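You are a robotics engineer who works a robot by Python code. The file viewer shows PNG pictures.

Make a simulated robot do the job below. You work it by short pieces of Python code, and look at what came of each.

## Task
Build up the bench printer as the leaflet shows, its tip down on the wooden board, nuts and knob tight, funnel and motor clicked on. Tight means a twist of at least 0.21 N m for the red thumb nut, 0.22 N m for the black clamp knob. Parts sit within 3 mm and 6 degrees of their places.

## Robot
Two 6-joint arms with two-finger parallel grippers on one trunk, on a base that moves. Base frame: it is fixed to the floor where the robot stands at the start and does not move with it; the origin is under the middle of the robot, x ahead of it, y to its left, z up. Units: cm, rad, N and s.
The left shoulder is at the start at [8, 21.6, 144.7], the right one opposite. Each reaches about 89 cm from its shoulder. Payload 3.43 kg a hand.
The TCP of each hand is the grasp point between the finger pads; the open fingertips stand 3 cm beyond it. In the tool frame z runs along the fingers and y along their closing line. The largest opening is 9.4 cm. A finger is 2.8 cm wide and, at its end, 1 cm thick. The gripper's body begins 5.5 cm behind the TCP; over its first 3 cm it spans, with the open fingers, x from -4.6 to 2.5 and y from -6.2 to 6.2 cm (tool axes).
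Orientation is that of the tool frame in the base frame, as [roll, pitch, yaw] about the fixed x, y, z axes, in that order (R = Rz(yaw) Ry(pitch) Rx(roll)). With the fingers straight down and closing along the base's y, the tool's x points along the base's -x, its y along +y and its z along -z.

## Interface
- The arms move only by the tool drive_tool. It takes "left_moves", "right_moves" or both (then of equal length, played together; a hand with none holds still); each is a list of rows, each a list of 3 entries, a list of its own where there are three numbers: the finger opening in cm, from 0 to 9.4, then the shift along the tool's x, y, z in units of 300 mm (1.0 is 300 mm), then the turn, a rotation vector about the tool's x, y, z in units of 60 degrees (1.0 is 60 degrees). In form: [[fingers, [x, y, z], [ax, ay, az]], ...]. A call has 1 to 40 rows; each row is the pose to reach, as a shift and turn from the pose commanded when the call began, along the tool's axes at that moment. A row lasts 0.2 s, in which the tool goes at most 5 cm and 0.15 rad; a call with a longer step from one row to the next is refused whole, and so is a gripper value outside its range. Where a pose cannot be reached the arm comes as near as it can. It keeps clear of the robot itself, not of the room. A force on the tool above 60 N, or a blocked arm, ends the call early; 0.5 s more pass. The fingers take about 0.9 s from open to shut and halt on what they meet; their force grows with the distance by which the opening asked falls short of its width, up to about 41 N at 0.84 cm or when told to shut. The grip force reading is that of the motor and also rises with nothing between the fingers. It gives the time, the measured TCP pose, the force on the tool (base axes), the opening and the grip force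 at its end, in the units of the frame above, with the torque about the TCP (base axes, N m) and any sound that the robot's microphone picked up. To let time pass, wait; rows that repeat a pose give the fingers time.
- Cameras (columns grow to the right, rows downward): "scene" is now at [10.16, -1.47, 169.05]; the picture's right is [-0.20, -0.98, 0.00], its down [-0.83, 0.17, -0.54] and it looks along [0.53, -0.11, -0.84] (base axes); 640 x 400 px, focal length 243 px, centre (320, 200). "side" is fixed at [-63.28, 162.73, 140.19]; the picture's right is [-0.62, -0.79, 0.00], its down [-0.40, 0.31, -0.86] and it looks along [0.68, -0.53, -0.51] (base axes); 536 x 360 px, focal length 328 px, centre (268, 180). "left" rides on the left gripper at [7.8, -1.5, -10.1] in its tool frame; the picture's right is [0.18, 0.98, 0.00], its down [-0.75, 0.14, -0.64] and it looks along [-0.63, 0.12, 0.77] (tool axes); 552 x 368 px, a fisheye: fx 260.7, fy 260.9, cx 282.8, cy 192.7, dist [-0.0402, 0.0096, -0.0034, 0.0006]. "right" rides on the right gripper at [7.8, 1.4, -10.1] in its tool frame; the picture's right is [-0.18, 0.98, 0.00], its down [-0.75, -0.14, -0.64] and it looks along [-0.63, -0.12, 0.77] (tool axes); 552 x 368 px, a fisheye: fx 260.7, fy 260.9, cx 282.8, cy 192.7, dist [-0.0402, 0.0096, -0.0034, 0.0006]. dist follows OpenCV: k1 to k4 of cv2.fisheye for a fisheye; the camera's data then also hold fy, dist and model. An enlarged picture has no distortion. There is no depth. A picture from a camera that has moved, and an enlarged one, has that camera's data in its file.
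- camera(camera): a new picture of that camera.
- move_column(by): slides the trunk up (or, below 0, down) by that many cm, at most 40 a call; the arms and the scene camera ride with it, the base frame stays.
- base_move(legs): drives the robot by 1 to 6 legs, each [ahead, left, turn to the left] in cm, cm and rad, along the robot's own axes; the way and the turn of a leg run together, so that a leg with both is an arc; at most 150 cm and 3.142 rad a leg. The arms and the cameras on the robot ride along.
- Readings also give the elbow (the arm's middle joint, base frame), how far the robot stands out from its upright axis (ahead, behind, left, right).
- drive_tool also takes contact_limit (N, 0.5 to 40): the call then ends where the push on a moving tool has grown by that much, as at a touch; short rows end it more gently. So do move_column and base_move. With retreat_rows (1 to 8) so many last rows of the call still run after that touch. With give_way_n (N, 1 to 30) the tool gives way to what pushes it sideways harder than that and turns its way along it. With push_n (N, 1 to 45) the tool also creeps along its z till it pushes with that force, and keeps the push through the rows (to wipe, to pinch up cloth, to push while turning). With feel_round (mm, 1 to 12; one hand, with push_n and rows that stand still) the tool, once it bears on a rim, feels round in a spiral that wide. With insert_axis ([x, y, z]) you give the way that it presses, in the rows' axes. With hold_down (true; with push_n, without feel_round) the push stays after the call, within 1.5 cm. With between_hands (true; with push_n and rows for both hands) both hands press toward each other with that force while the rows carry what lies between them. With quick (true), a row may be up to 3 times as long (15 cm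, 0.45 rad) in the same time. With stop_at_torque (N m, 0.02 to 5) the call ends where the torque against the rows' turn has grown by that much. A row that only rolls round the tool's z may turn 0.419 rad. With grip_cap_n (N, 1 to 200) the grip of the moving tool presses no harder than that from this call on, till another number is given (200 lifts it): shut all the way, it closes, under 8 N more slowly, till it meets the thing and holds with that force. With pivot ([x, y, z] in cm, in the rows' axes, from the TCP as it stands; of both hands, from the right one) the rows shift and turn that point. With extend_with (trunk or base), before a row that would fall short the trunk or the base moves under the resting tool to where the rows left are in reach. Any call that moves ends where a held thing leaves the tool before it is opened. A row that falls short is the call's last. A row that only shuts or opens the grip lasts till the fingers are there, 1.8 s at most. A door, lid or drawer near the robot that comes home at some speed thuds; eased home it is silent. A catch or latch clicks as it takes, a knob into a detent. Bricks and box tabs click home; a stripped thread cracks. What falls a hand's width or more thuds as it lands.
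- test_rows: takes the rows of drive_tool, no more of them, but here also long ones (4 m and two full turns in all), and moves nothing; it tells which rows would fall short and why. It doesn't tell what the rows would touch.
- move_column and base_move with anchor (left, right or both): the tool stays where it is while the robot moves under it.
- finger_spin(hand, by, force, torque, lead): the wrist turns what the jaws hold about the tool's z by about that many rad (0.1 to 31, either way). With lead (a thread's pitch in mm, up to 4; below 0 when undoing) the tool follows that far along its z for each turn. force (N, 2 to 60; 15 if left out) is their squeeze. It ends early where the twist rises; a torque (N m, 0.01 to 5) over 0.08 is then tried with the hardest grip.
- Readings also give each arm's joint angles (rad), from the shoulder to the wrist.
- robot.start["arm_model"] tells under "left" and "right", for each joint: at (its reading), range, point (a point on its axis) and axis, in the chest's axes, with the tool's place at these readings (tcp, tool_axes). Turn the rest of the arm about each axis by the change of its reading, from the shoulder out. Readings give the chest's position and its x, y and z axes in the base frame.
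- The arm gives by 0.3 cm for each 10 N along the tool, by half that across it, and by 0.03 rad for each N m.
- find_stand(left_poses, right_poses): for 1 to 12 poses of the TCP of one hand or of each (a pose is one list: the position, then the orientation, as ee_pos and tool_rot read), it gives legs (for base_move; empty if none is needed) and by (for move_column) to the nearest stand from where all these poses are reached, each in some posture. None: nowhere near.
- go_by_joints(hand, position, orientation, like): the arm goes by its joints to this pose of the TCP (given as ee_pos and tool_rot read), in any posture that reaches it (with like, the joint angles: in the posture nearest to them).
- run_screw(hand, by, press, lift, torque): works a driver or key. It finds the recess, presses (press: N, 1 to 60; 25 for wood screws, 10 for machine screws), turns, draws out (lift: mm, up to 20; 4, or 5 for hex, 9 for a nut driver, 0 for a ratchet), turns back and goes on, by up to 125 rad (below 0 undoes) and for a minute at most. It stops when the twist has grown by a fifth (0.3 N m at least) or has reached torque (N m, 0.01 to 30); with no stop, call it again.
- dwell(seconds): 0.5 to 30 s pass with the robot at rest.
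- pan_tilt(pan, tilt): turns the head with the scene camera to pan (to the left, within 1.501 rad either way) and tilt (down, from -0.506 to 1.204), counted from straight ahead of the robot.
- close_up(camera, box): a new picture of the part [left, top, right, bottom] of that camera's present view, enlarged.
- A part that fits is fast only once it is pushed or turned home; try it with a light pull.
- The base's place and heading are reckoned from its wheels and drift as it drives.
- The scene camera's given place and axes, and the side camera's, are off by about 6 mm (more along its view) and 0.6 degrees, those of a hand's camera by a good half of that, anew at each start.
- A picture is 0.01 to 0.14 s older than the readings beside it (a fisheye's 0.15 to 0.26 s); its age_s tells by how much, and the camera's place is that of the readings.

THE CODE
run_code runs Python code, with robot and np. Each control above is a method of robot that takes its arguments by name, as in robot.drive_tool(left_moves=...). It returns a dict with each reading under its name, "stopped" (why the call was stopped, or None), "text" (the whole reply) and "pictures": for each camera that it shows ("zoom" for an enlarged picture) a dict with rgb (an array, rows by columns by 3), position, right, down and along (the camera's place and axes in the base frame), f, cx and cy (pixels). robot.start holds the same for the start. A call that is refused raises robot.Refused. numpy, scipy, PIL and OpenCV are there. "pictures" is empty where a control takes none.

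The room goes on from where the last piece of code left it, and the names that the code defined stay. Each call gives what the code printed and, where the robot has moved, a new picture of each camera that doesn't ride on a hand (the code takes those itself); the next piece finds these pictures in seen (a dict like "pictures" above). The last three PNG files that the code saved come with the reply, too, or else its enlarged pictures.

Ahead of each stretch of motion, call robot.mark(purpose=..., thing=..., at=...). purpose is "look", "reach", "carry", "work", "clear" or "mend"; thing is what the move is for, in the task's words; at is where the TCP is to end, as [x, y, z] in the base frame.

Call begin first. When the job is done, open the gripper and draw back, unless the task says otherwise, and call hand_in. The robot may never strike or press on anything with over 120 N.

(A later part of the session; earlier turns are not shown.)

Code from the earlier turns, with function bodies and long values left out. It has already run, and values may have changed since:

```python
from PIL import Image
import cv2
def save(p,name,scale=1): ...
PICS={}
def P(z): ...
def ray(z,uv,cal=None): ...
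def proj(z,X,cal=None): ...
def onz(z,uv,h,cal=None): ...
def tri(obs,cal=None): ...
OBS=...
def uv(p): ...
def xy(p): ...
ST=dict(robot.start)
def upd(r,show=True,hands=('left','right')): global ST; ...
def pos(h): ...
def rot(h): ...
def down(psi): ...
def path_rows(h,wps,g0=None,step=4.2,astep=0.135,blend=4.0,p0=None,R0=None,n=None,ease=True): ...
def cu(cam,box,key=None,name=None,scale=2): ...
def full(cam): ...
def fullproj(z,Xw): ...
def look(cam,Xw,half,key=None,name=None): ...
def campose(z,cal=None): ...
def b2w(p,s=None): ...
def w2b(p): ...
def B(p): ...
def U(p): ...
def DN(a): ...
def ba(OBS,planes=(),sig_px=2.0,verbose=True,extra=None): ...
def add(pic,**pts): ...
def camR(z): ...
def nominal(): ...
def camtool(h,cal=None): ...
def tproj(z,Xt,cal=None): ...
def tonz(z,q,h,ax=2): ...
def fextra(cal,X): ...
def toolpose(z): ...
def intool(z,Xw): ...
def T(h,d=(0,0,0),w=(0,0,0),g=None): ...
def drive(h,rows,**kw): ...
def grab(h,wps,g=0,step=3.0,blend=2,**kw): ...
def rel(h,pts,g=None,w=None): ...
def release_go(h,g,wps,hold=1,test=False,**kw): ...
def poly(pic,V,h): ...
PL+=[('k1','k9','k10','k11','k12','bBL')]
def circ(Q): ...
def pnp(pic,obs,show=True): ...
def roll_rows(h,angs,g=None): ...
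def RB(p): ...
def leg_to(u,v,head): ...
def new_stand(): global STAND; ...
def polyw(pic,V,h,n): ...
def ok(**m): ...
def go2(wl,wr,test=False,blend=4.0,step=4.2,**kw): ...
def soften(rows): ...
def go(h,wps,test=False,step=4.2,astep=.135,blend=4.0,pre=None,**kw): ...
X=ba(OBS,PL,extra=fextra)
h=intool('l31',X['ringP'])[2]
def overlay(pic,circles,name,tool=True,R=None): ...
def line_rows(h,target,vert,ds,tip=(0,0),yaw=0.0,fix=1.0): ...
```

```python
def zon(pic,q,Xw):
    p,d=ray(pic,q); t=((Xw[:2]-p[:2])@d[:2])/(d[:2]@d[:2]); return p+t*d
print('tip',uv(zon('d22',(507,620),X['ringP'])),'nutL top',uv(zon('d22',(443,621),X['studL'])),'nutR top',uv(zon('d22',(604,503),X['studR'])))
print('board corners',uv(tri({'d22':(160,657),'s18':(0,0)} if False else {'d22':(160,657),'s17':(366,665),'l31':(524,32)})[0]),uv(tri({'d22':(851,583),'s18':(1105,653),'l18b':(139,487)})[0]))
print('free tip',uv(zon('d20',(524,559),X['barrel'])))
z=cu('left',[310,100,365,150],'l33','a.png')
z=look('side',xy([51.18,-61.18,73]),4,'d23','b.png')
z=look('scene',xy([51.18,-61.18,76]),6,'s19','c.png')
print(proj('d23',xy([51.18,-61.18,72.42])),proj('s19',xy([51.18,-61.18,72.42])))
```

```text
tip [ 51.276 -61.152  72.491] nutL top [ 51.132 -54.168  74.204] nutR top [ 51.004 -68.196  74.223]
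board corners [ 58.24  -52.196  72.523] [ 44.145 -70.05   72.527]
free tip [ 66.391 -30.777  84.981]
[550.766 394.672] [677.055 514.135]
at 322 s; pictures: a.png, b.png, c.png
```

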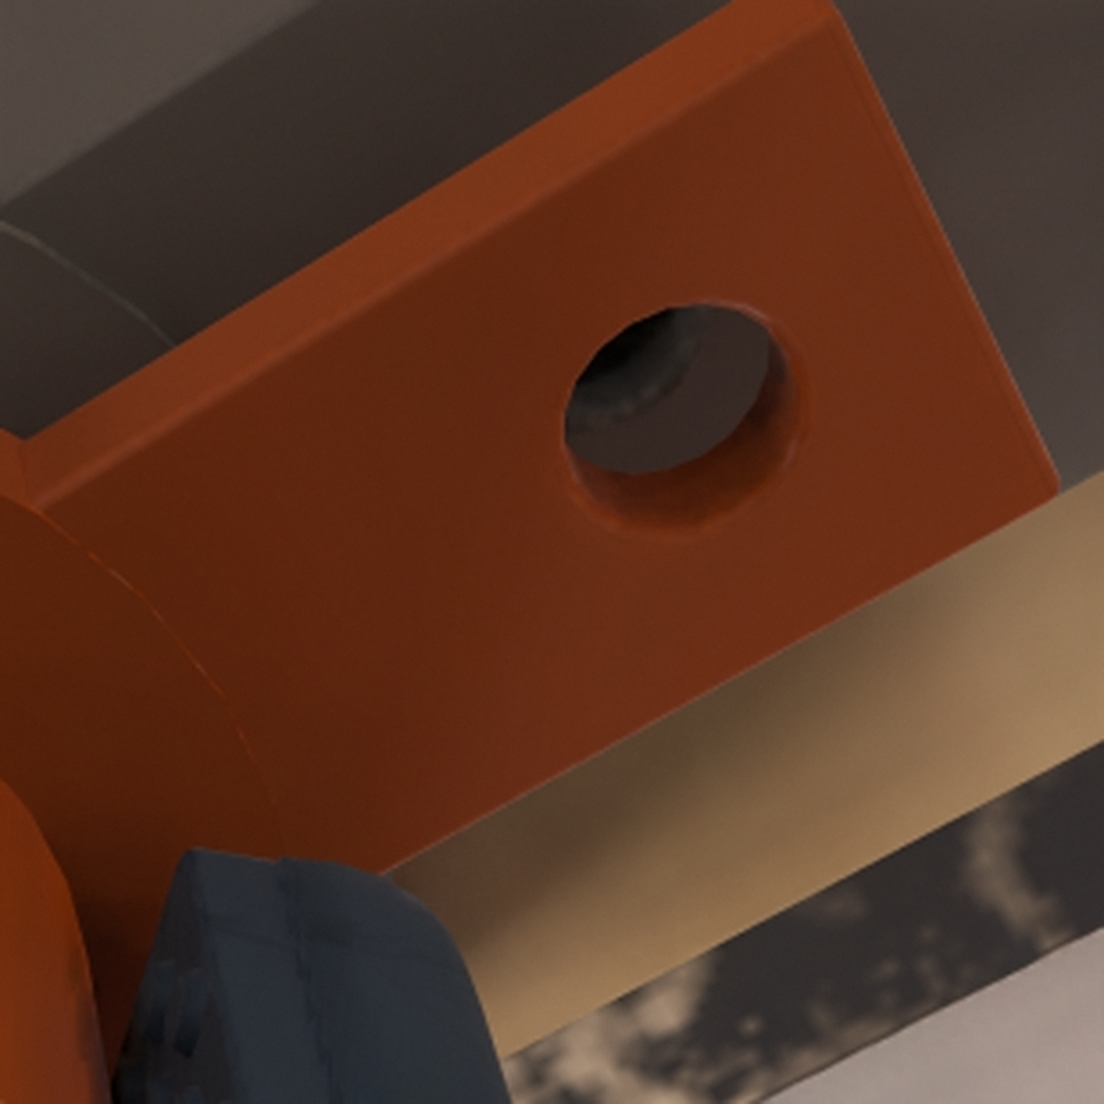

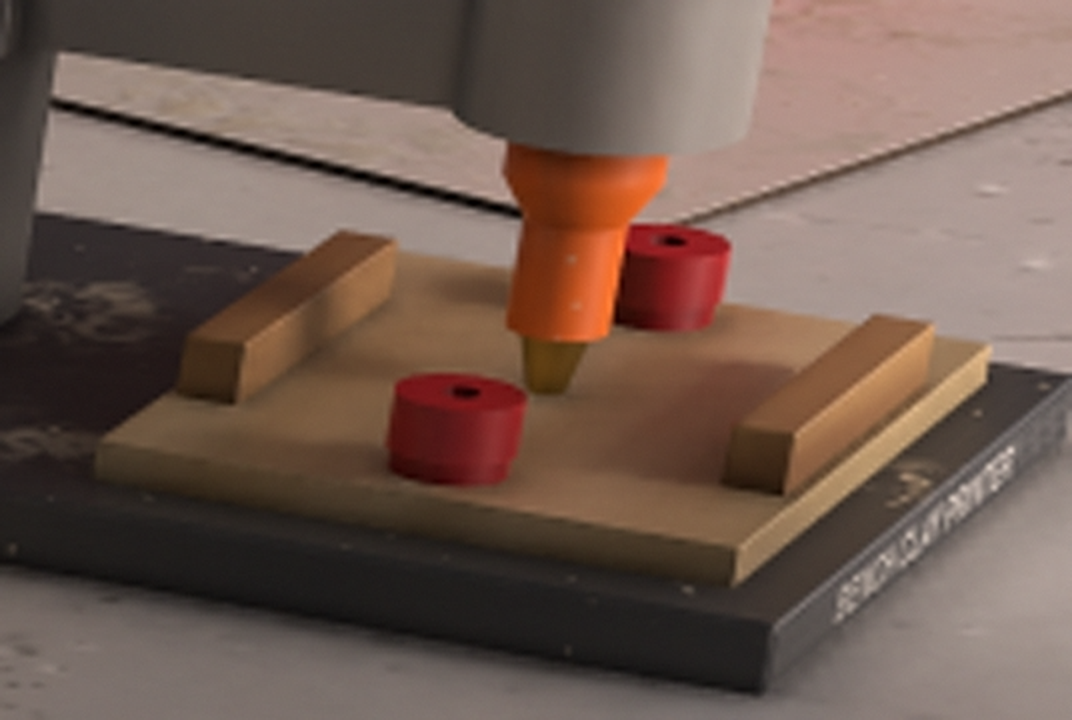

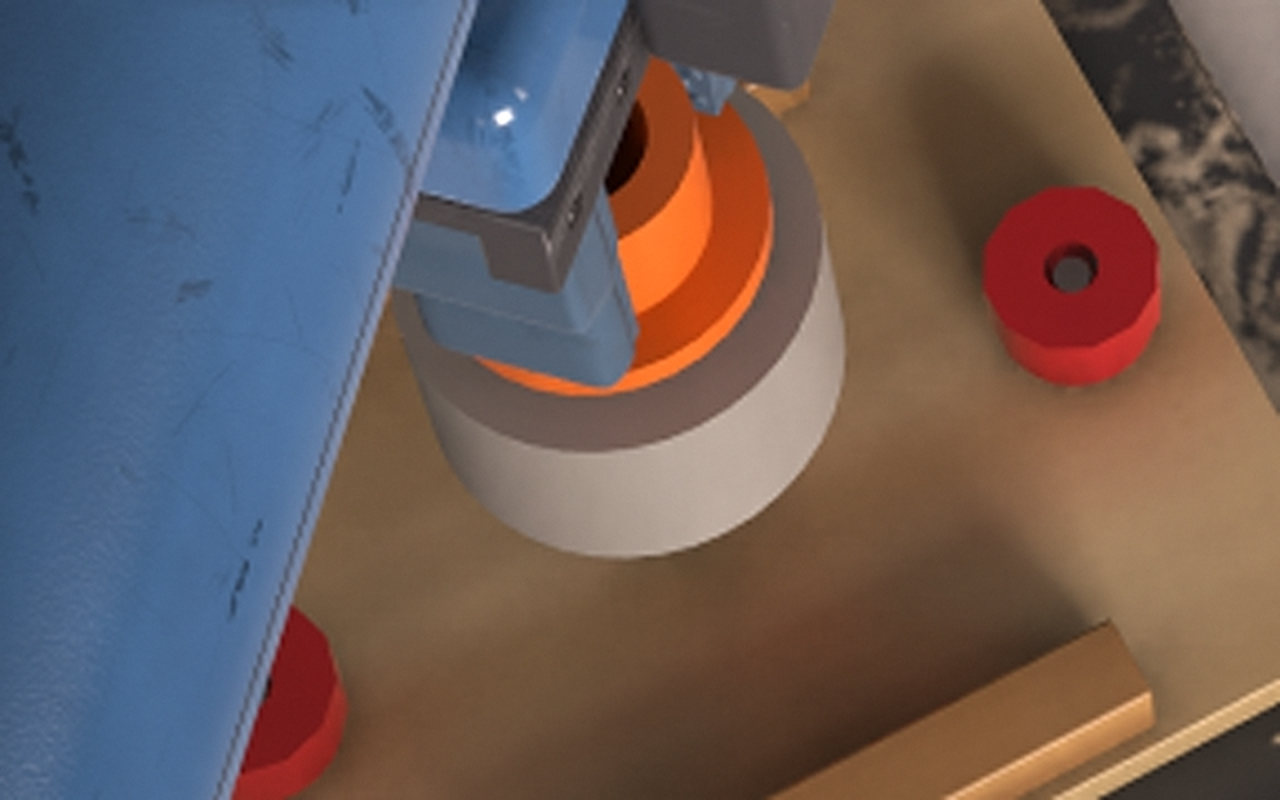

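```python
print('ring',[circ([tonz('l32',q,h) for q in[(54,580),(100,418),(200,340),(345,305),(490,337),(553,382)]]) for h in(4.4,4.5)])
e_top=circ([tonz('l33',q,3.53) for q in[(564,425),(590,355),(690,304),(770,322),(805,405),(750,505),(660,533),(580,495)]]); print(e_top)
e_bot=circ([tonz('l33',q,3.95) for q in[(570,445),(640,474),(715,447),(760,390),(770,330)]]); print(e_bot)
print([tonz('l33',q,4.56) for q in[(572,425),(625,420),(675,388),(703,335)]])
print('bar edges',[tonz('l32',q,4.56) for q in[(500,330),(1000,3),(900,437),(1100,326)]])
overlay('l33',[(e_top[0],.42),(e_top[0]+[0,0,.42],.42),(e_top[0]+[0,0,1.03],.40)],'a.png')
```

```text
ring [(array([ 0.011, -0.126,  4.4  ]), np.float64(6.127)), (array([-0.044, -0.116,  4.5  ]), np.float64(6.169))]
(array([3.019, 3.095, 3.53 ]), np.float64(0.834))
(array([3.038, 3.077, 3.95 ]), np.float64(0.791))
[array([2.549, 3.045, 4.56 ]), array([2.604, 3.233, 4.56 ]), array([2.755, 3.374, 4.56 ]), array([2.965, 3.406, 4.56 ])]
bar edges [array([2.994, 0.821, 4.56 ]), array([6.418, 4.27 , 4.56 ]), array([2.684, 4.991, 4.56 ]), array([4.068, 6.41 , 4.56 ])]
at 322 s; pictures: a.png
```

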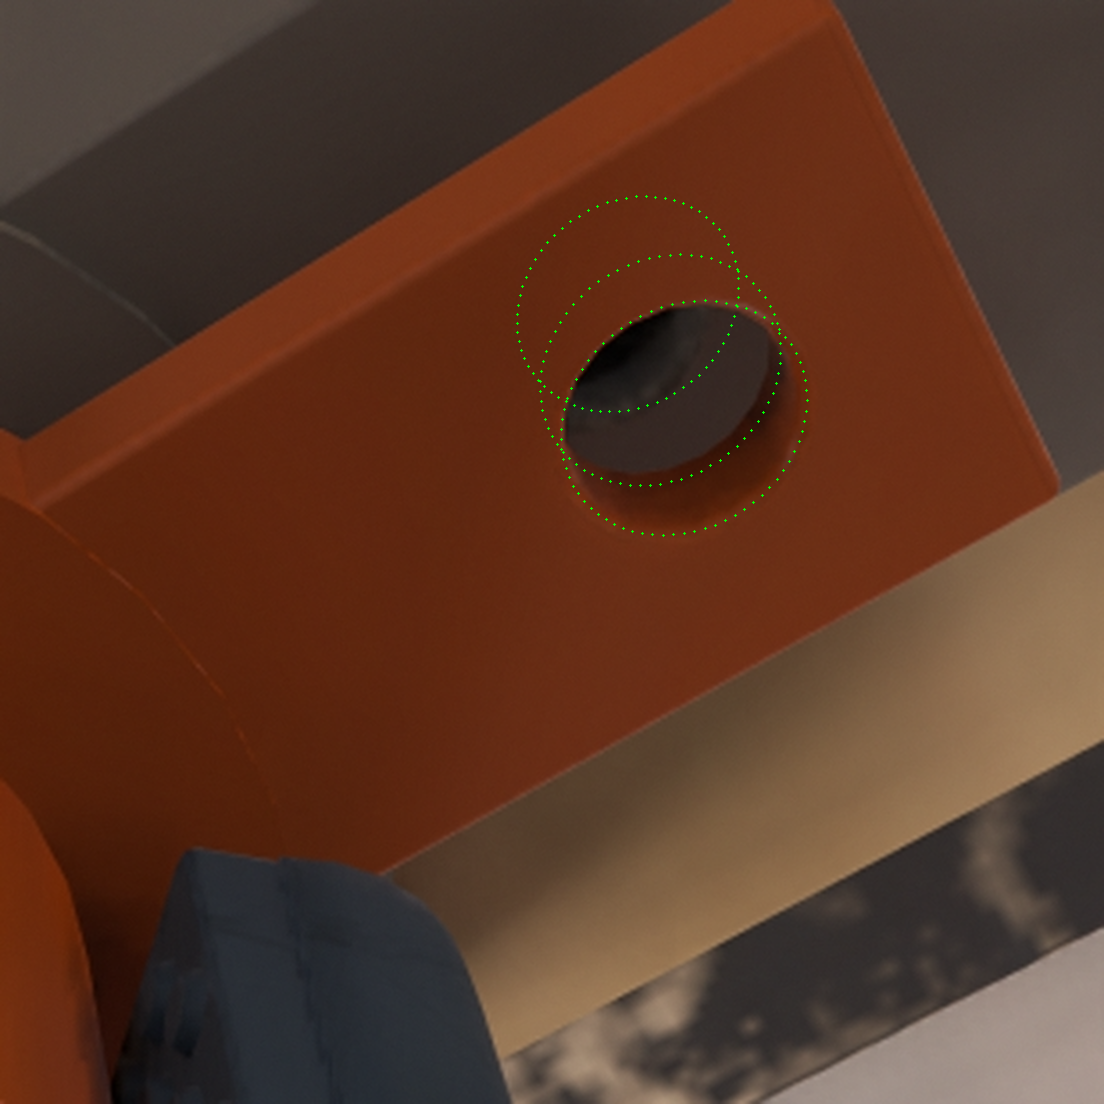

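```python
pn=uv(X['pin']); p=U(pos('left')); e=np.array([-.08,-.1,0])
rows=rel('left',[e],g=0)+rel('left',[e],g=4.8)
p0=pos('left')+rot('left').apply(e)
rr=soften(path_rows('left',[(p0+[0,0,6.5],None,None),(B([pn[0],pn[1]-1,92]),DN(-90),3.6),(B([pn[0],pn[1],88]),None,None),(B([pn[0],pn[1],84.2]),None,None)],g0=4.8,p0=p0,blend=3))
rows+=[[g,(np.array(s)+e/30).tolist(),w] for g,s,w in rr]
ok(left_moves=rows)
robot.mark(purpose='reach',thing='red pin',at=B([pn[0],pn[1],81]).tolist())
drive('left',rows)
z=cu('left',[200,60,380,230],'l34','a.png')
z=look('scene',xy([53,-61.18,83]),6,'s20','b.png')
z=look('side',xy([62,-45,83]),14,'d24','c.png')
```

```text
clock: 325.6 | left_ee_pos: [76.14, -20.19, 84.1] | left_tool_rot: [3.135, 0.005, 1.869] | left_contact_force: [-1.1, -0.6, -0.7] | left_ft_torque: [-0.01, 0.01, 0.0] | left_gripper_width: 3.64 | left_finger_force: 0.0 | left joints allow a turn about the tool's z of: [1.571, -4.189] | trunk travel left (down, up): [-76.9, 7.1] | robot x, y, heading: [17.13, -45.01, -0.004] | chest position: [17.03, -45.21, 143.7] | stops so far: 1
at 326 s; pictures: scene, side, a.png, b.png, c.png
```

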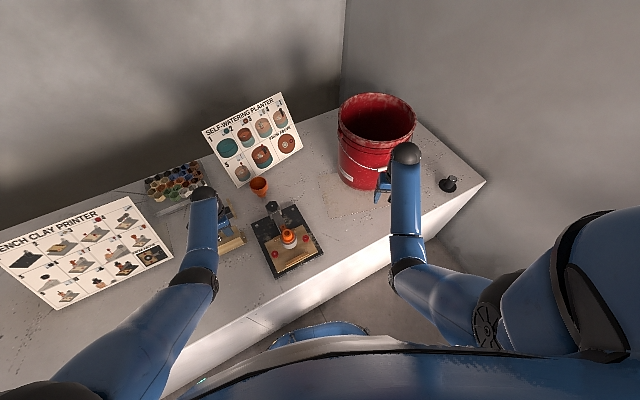

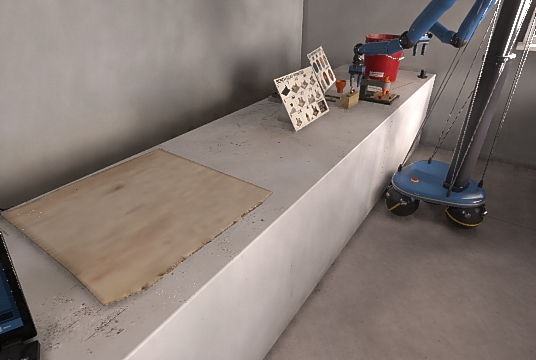

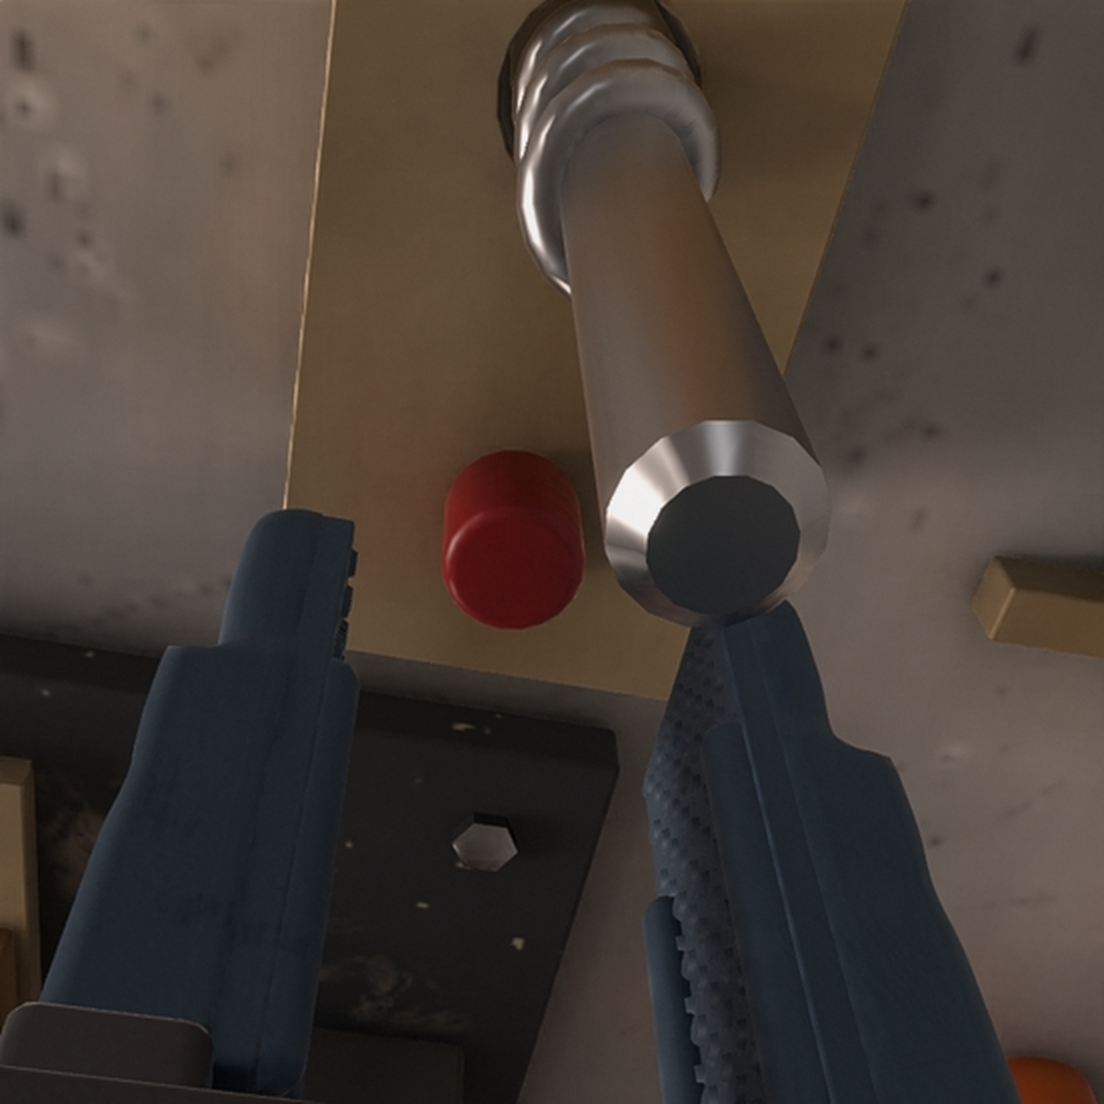

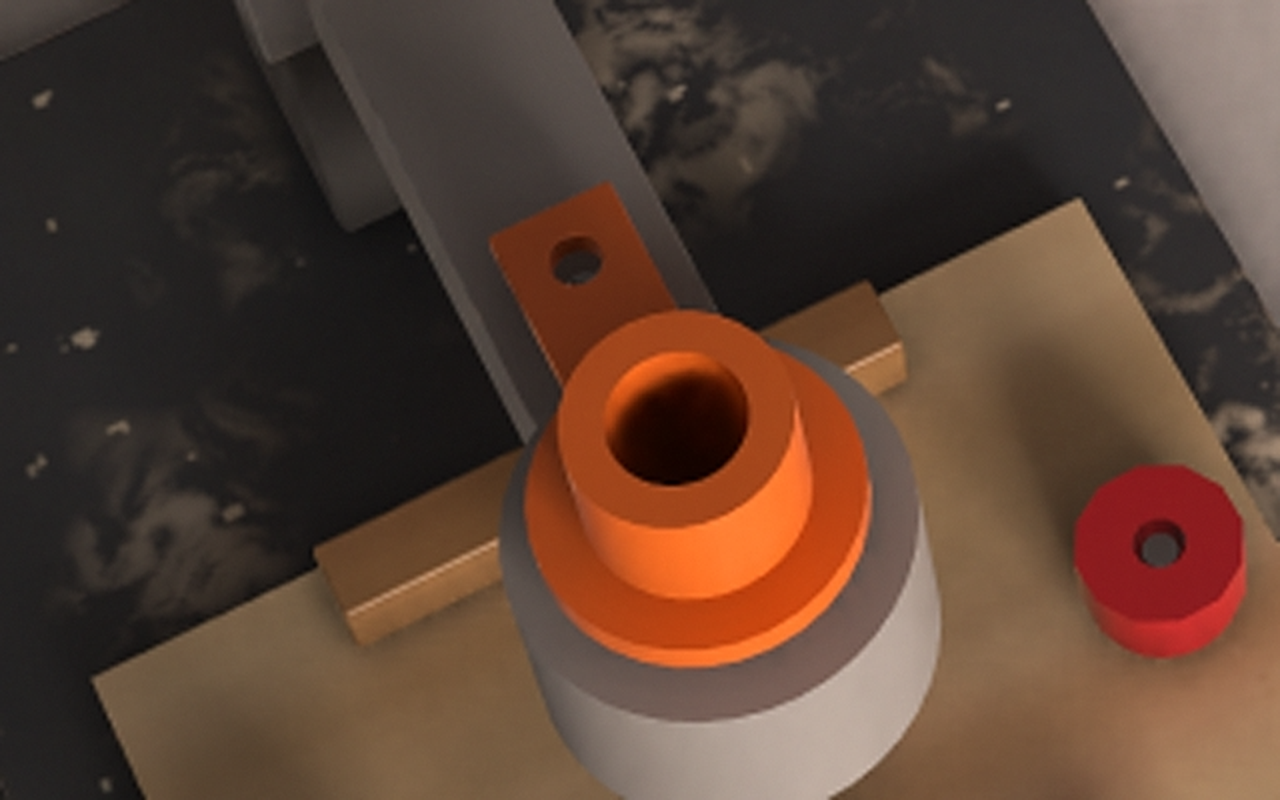

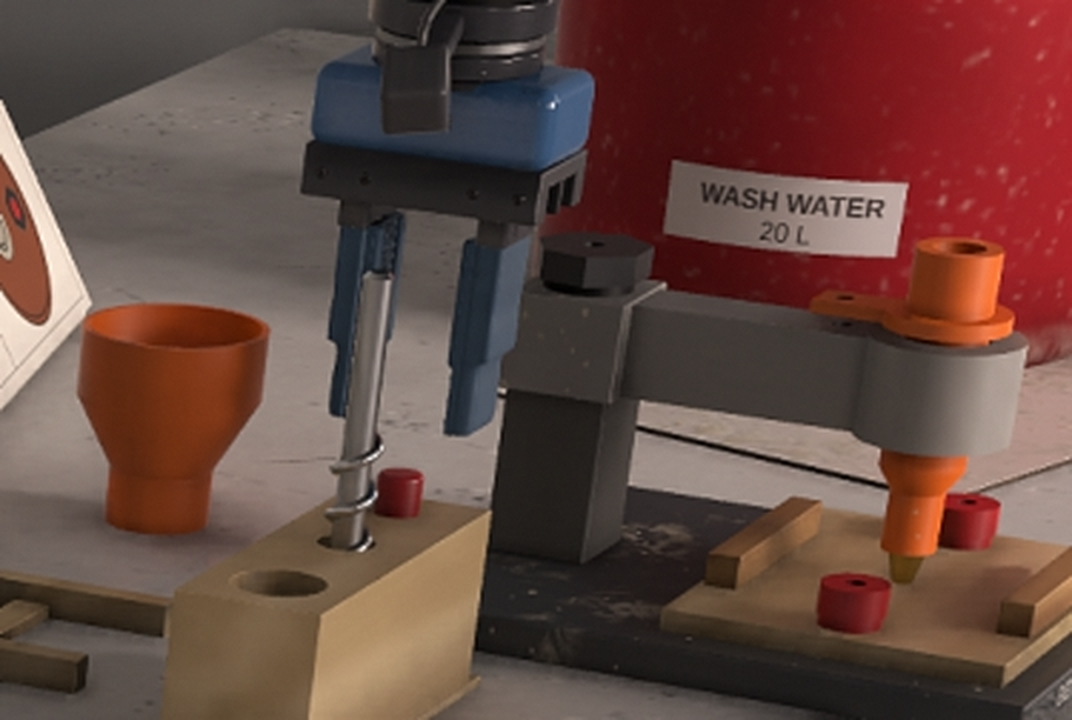

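```python
nominal()
add('l34',pin=(512,568),auger=(723,546),boltL=(485,847),k11=(517,943)); PICS['l34']['sig']=3
add('s20',k6=(84,338),k11=(42,99),k12=(105,785),studR=(1160,548))
keep={k:X[k] for k in('ringP','pinP')}
X=ba(OBS,PL,extra=fextra,verbose=False); X.update(keep)
s=intool('l34',X['pin']); print(s,uv(X['pin']),uv(X['auger']),intool('l34',X['auger']),'vert',toolpose('l34')[1].inv().apply([0,0,-1]))
print(circ([tonz('l34',q,s[2]+.12) for q in[(442,560),(460,607),(511,630),(562,610),(585,560)]]),[tonz('l34',(513,450),s[2]+d) for d in(1.2,1.4,1.6)])
sa=intool('l34',X['auger']); print('auger',circ([tonz('l34',q,sa[2]+.2) for q in[(605,525),(650,445),(730,419),(800,443),(830,510),(640,595)]]))
X['earP']=onz('s20',(577,261),83.47); X['barP']=onz('s20',(677,419),86.02); print(uv(X['earP']),uv(X['barP']))
```

```text
[0.031 0.044 5.11 ] [ 66.303 -42.313  78.973] [ 66.336 -37.306  87.879] [ 5.013  0.124 -3.81 ] vert [ 0.003 -0.006  1.   ]
(array([-0.002,  0.059,  5.23 ]), np.float64(1.789)) [array([ 1.04 , -0.135,  6.31 ]), array([ 0.955, -0.117,  6.51 ]), array([ 0.871, -0.099,  6.71 ])]
auger (array([ 5.032,  0.118, -3.61 ]), np.float64(1.153))
[ 55.56  -61.209  83.47 ] [ 51.27  -61.165  86.02 ]
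at 326 s; pictures: none, as the robot has not moved
```

```python
robot.mark(purpose='reach',thing='red pin',at=T('left',(0,.06,3.28))[0].tolist())
grab('left',[T('left',(0,.07,3.28),(.005,.003,0))])
z=cu('left',[235,95,325,195],'l35','a.png')
assert 1.4<ST['left_gripper_width']<1.9
p=U(pos('left')); ep=uv(X['earP'])
robot.mark(purpose='carry',thing='red pin',at=B([ep[0],ep[1],86.8]).tolist())
go('left',[(B([p[0],p[1],93]),None,None),(B([62,-50,95.5]),DN(-65),None),(B([ep[0]-.03,ep[1],95.5]),DN(0),None),(B([ep[0]-.03,ep[1],93.3]),None,None)],blend=4)
z=cu('left',[235,80,325,190],'l36','a.png')
z=cu('left',[150,0,420,240],'l36b','b.png')
z=look('side',X['earP']+[0,0,2],8,'d25','c.png')
```

```text
clock: 327.8 | left_ee_pos: [76.29, -20.2, 80.91] | left_tool_rot: [3.141, 0.001, 1.869] | left_contact_force: [-0.8, 0.7, -0.1] | left_ft_torque: [0.02, 0.08, -0.02] | left_gripper_width: 1.59 | left_finger_force: 41.4 | left joints allow a turn about the tool's z of: [1.571, -4.189] | trunk travel left (down, up): [-76.9, 7.1] | robot x, y, heading: [17.13, -45.01, -0.004] | chest position: [17.0, -45.22, 143.7] | stops so far: 1
clock: 331.5 | left_ee_pos: [71.45, -41.5, 93.38] | left_tool_rot: [3.135, 0.004, -2.845] | left_contact_force: [0.7, 0.1, 0.2] | left_ft_torque: [-0.03, -0.04, 0.03] | left_gripper_width: 1.59 | left_finger_force: 41.0 | left joints allow a turn about the tool's z of: [3.665, -2.269] | trunk travel left (down, up): [-76.9, 7.1] | robot x, y, heading: [17.13, -45.01, -0.004] | chest position: [17.04, -45.2, 143.7] | stops so far: 1
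at 331 s; pictures: scene, side, a.png, b.png, c.png
```

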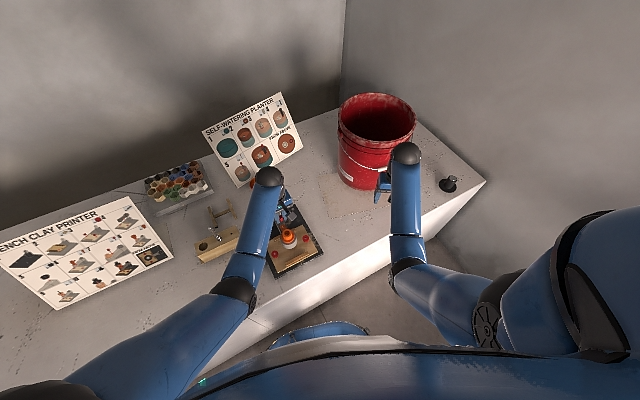

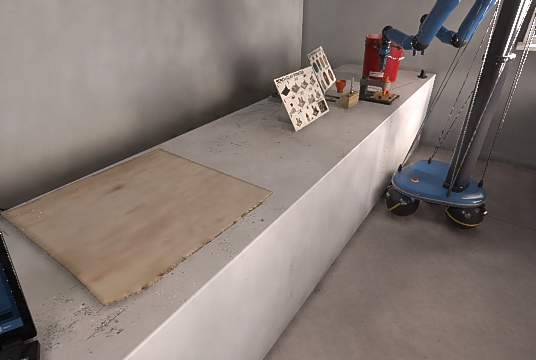

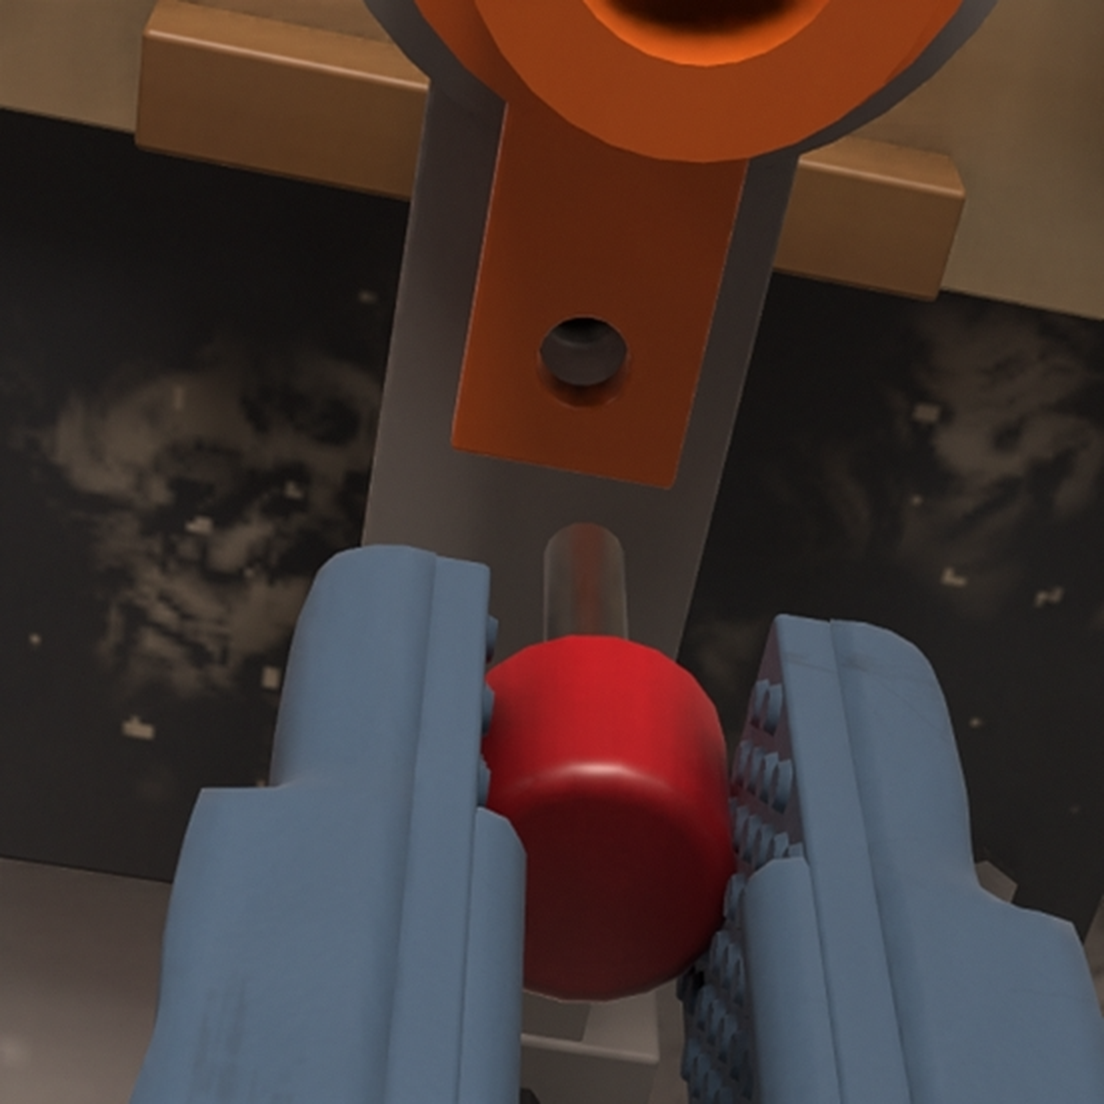

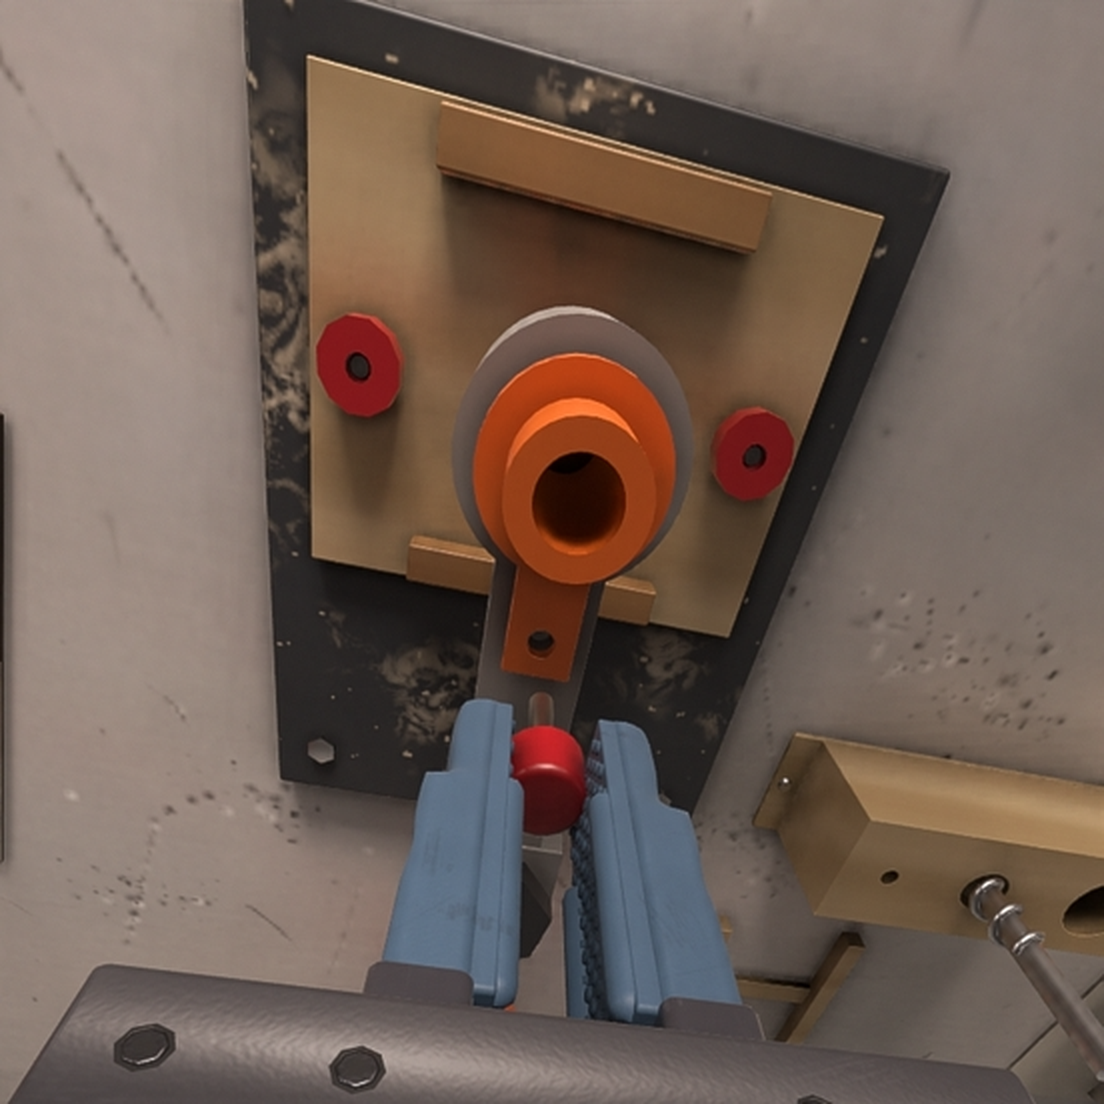

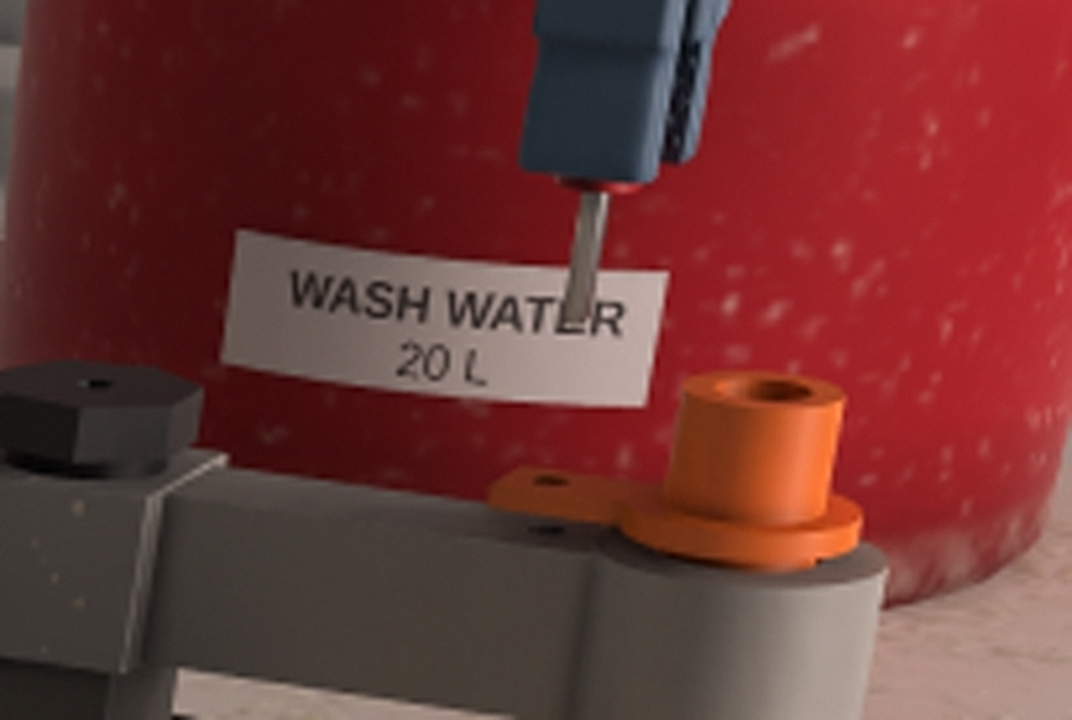

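```python
pnp('l36b',dict(studL=(753,456),studR=(360,366),bFL=(949,171),k3=(392,58),boltR=(320,751),bBR=(281,778),k5=(406,753),k10=(864,340)) if False else dict(studL=(753,456),studR=(360,366),bFL=(949,171),k3=(392,58),boltR=(320,751),bBR=(281,778),k5=(406,753)))
X['earP'],e=tri({'l36':(584,362),'s20':(577,261),'d25':(550,481)}); X['barP'],e2=tri({'l36b':(579,505),'s20':(677,419),'d25':(764,388)}); print(uv(X['earP']),e,uv(X['barP']),e2,uv(X['pinP']))
s=intool('l36',X['earP']); vert=toolpose('l36')[1].inv().apply([0,0,-1]); print(s,intool('l36',X['pinP']),vert)
print(circ([tonz('l36',q,s[2]) for q in[(538,362),(584,317),(630,362),(584,408)]]),[tonz('l36',q,s[2]+1.07) for q in [(550,340),(582,352),(614,338)]])
tp,e=tri({'l36':(585,561),'d25':(575,320)}); print('tip',intool('l36',tp),e)
overlay('l36',[([0,0,3.4],.9),([0,0,1.95],.9),([0,0,6.4],.3)],'a.png')
```

```text
view [-0.002  0.174  0.011] [0.045 0.038 0.031] res [-1.3 -0.8 -0.9  0.4  2.   0.9 -1.   0.3  1.6 -0.7 -0.7 -0.6  1.6  0.2]
[ 55.577 -61.189  83.473] [0.03, 0.03, 0.01] [ 51.271 -61.142  86.056] [0.03, 0.03, 0.01] [ 55.494 -61.212  82.4  ]
[ 0.024 -0.061  9.792] [ 0.111 -0.089 10.865] [ 0.004 -0.005  1.   ]
(array([-0.014, -0.036,  9.792]), np.float64(0.799)) [array([-0.289, -0.293, 10.862]), array([-0.346,  0.011, 10.862]), array([-0.166,  0.27 , 10.862])]
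tip [-0.055 -0.031  6.284] [0.05, 0.05]
at 331 s; pictures: a.png
```

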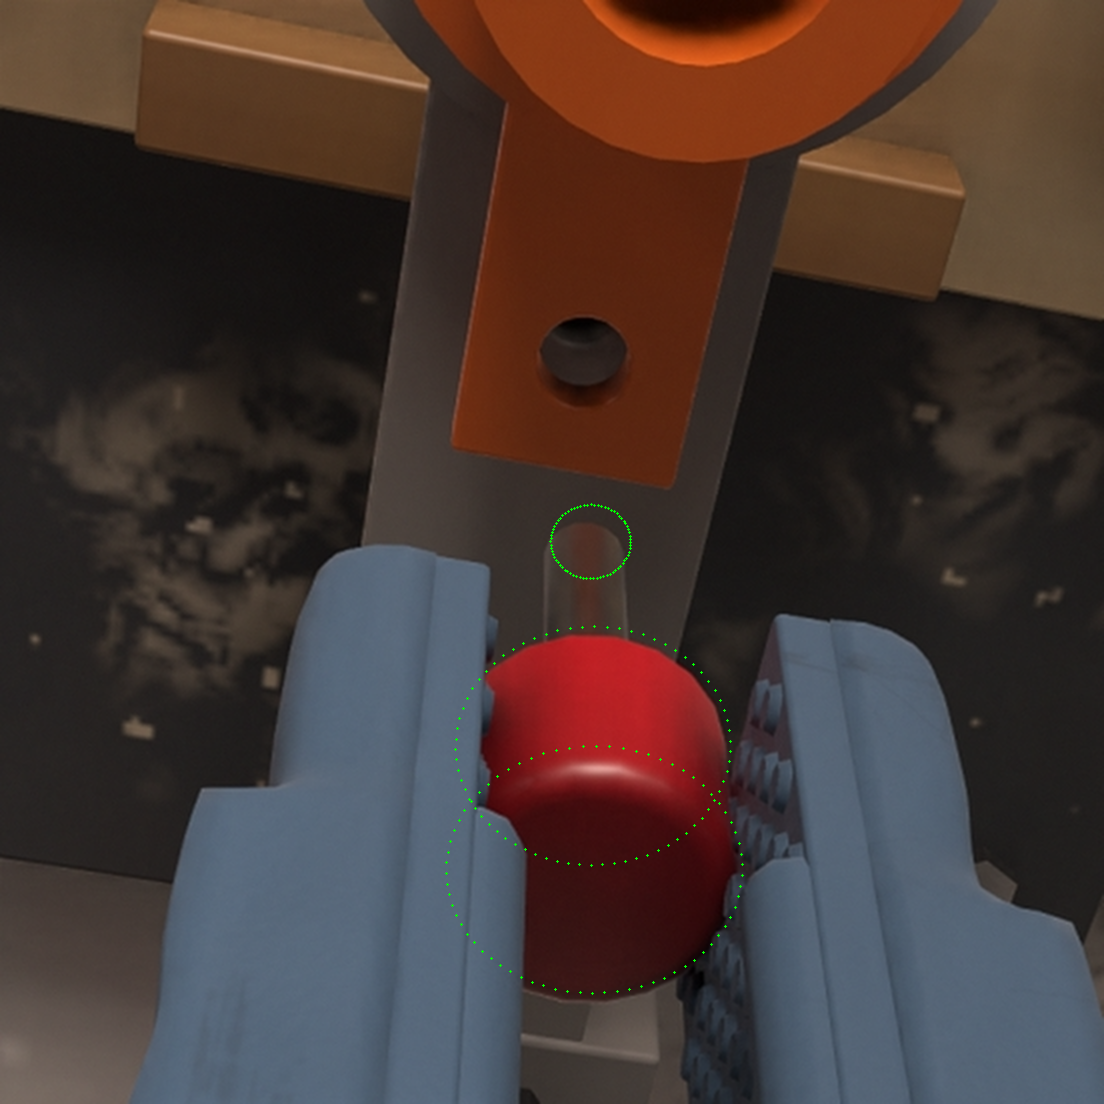

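```python
r=drive('left',rel('left',[(.10,-.025,d) for d in (1.0,2.2,3.1,3.45,3.8,4.2,4.5,4.8,5.3,5.8,6.15,6.4,6.65)]),contact_limit=6)
z=cu('left',[235,80,325,190],'l37','a.png')
z=look('side',X['earP']+[0,0,2],8,'d26','b.png')
```

```text
clock: 335.5 | left_ee_pos: [71.38, -41.46, 86.81] | left_tool_rot: [3.135, 0.002, -2.845] | left_contact_force: [-0.4, -0.9, 0.4] | left_ft_torque: [0.01, 0.03, 0.0] | left_gripper_width: 1.59 | left_finger_force: 40.8 | left joints allow a turn about the tool's z of: [3.665, -2.269] | trunk travel left (down, up): [-76.9, 7.1] | robot x, y, heading: [17.13, -45.01, -0.004] | chest position: [17.0, -45.22, 143.69] | stops so far: 1 | stopped in row 13 (left hand): the force on the tool changed by as much as was asked; the commanded pose now lies on the row's line, as far along as the tool got
at 336 s; pictures: scene, side, a.png, b.png
```

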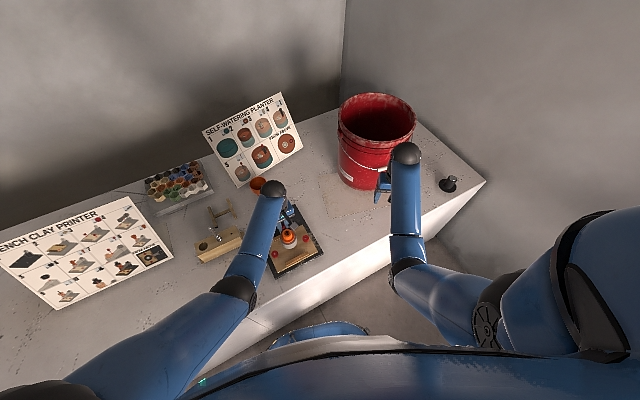

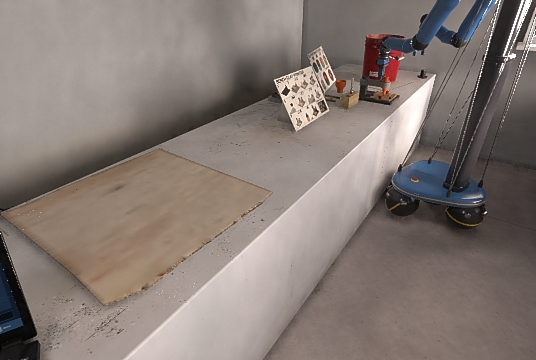

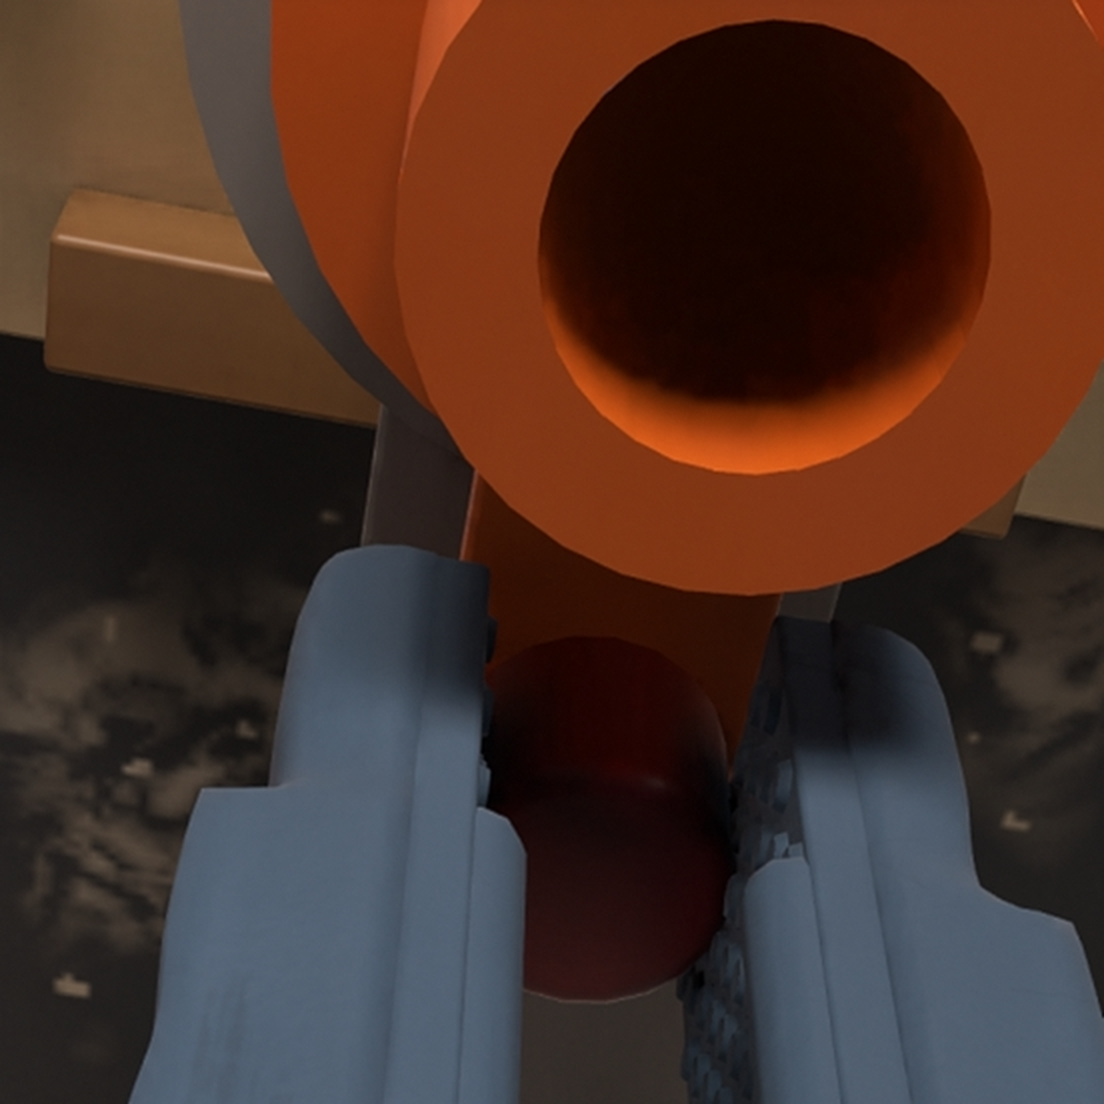

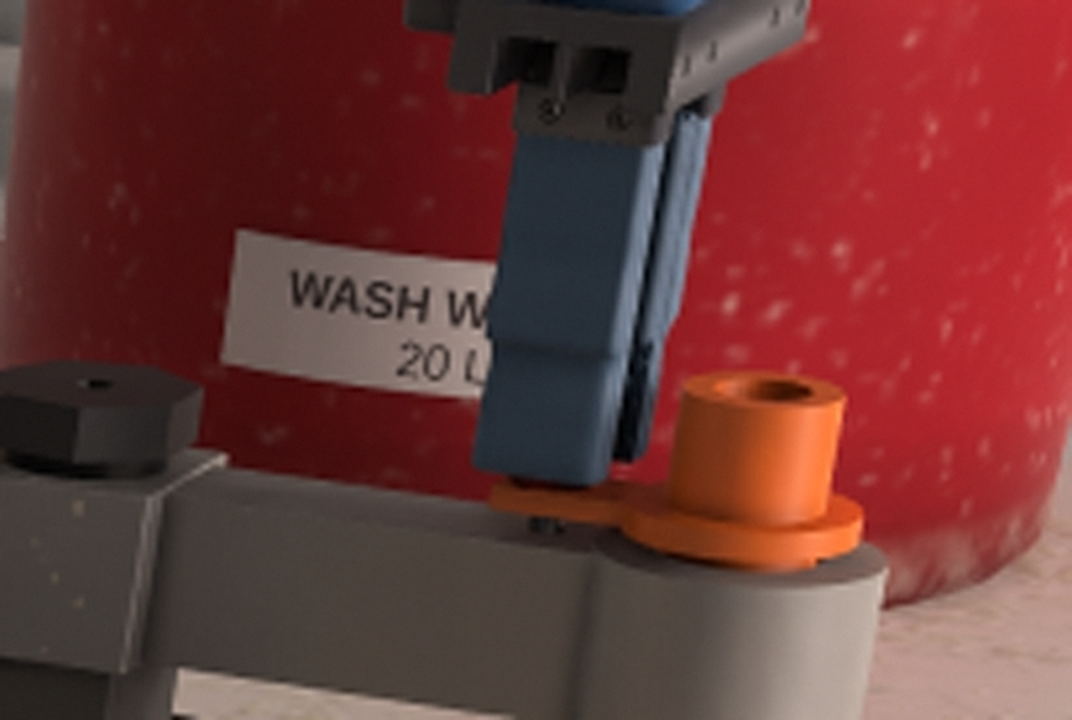

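```python
rim={'lf40':[(536,850),(560,780),(640,728),(740,710),(560,908),(620,957),(700,978)],'lf94':[(490,765),(520,723),(575,708),(630,722),(654,757),(625,801),(575,816),(515,801)],'r5b':[(499,918),(520,955),(575,974),(630,955),(653,915)]}
for h in(78.3,78.5,78.7): print(h,[circ([uv(onz(k,q,h)) for q in v]) for k,v in rim.items()])
F=xy([84.0,-61.1,78.5])
for nm,q in dict(rimL=(79,328),rimR=(270,328),cylL=(77,392),cylR=(263,398),neckL=(108,465),neckR=(213,470),botL=(105,520),botR=(207,524)).items():
    w=zon('d24',q,F); print(nm,round(w[2],2),round(np.linalg.norm((w-F)[:2]),2))
M=X['motor']; print(uv(M))
for nm,q in dict(topL=(615,300),topR=(679,302),baseL=(600,372),baseR=(665,377),lidL=(567,376),lidR=(694,382),lidB=(567,381),under=(578,391)).items():
    w=zon('dB',q,M); print(nm,round(w[2],2),round(np.linalg.norm((w-M)[:2]),2))
z=look('side',M-[0,0,3],6,'d27','a.png')
z=cu('scene',[60,255,120,295],'s21','b.png')
```

```text
78.3 [(array([ 84.017, -61.21 ,  78.3  ]), np.float64(8.011)), (array([ 84.264, -60.964,  78.3  ]), np.float64(7.922)), (array([ 84.085, -61.032,  78.3  ]), np.float64(8.055))]
78.5 [(array([ 83.958, -61.033,  78.5  ]), np.float64(7.96)), (array([ 84.042, -60.956,  78.5  ]), np.float64(7.875)), (array([ 83.885, -61.03 ,  78.5  ]), np.float64(7.992))]
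78.7 [(array([ 83.899, -60.856,  78.7  ]), np.float64(7.909)), (array([ 83.819, -60.947,  78.7  ]), np.float64(7.827)), (array([ 83.686, -61.029,  78.7  ]), np.float64(7.929))]
rimL 78.21 4.14
rimR 78.6 3.98
cylL 75.45 3.96
cylR 75.59 4.03
neckL 72.32 2.31
neckR 72.34 2.24
botL 69.89 2.19
botR 69.95 2.24
[  42.849 -142.417   76.794]
topL 76.32 2.11
topR 76.54 2.11
baseL 71.24 2.03
baseR 71.29 2.34
lidL 70.77 4.16
lidR 71.13 4.31
lidB 70.42 4.09
under 69.78 3.2
at 336 s; pictures: a.png, b.png
```

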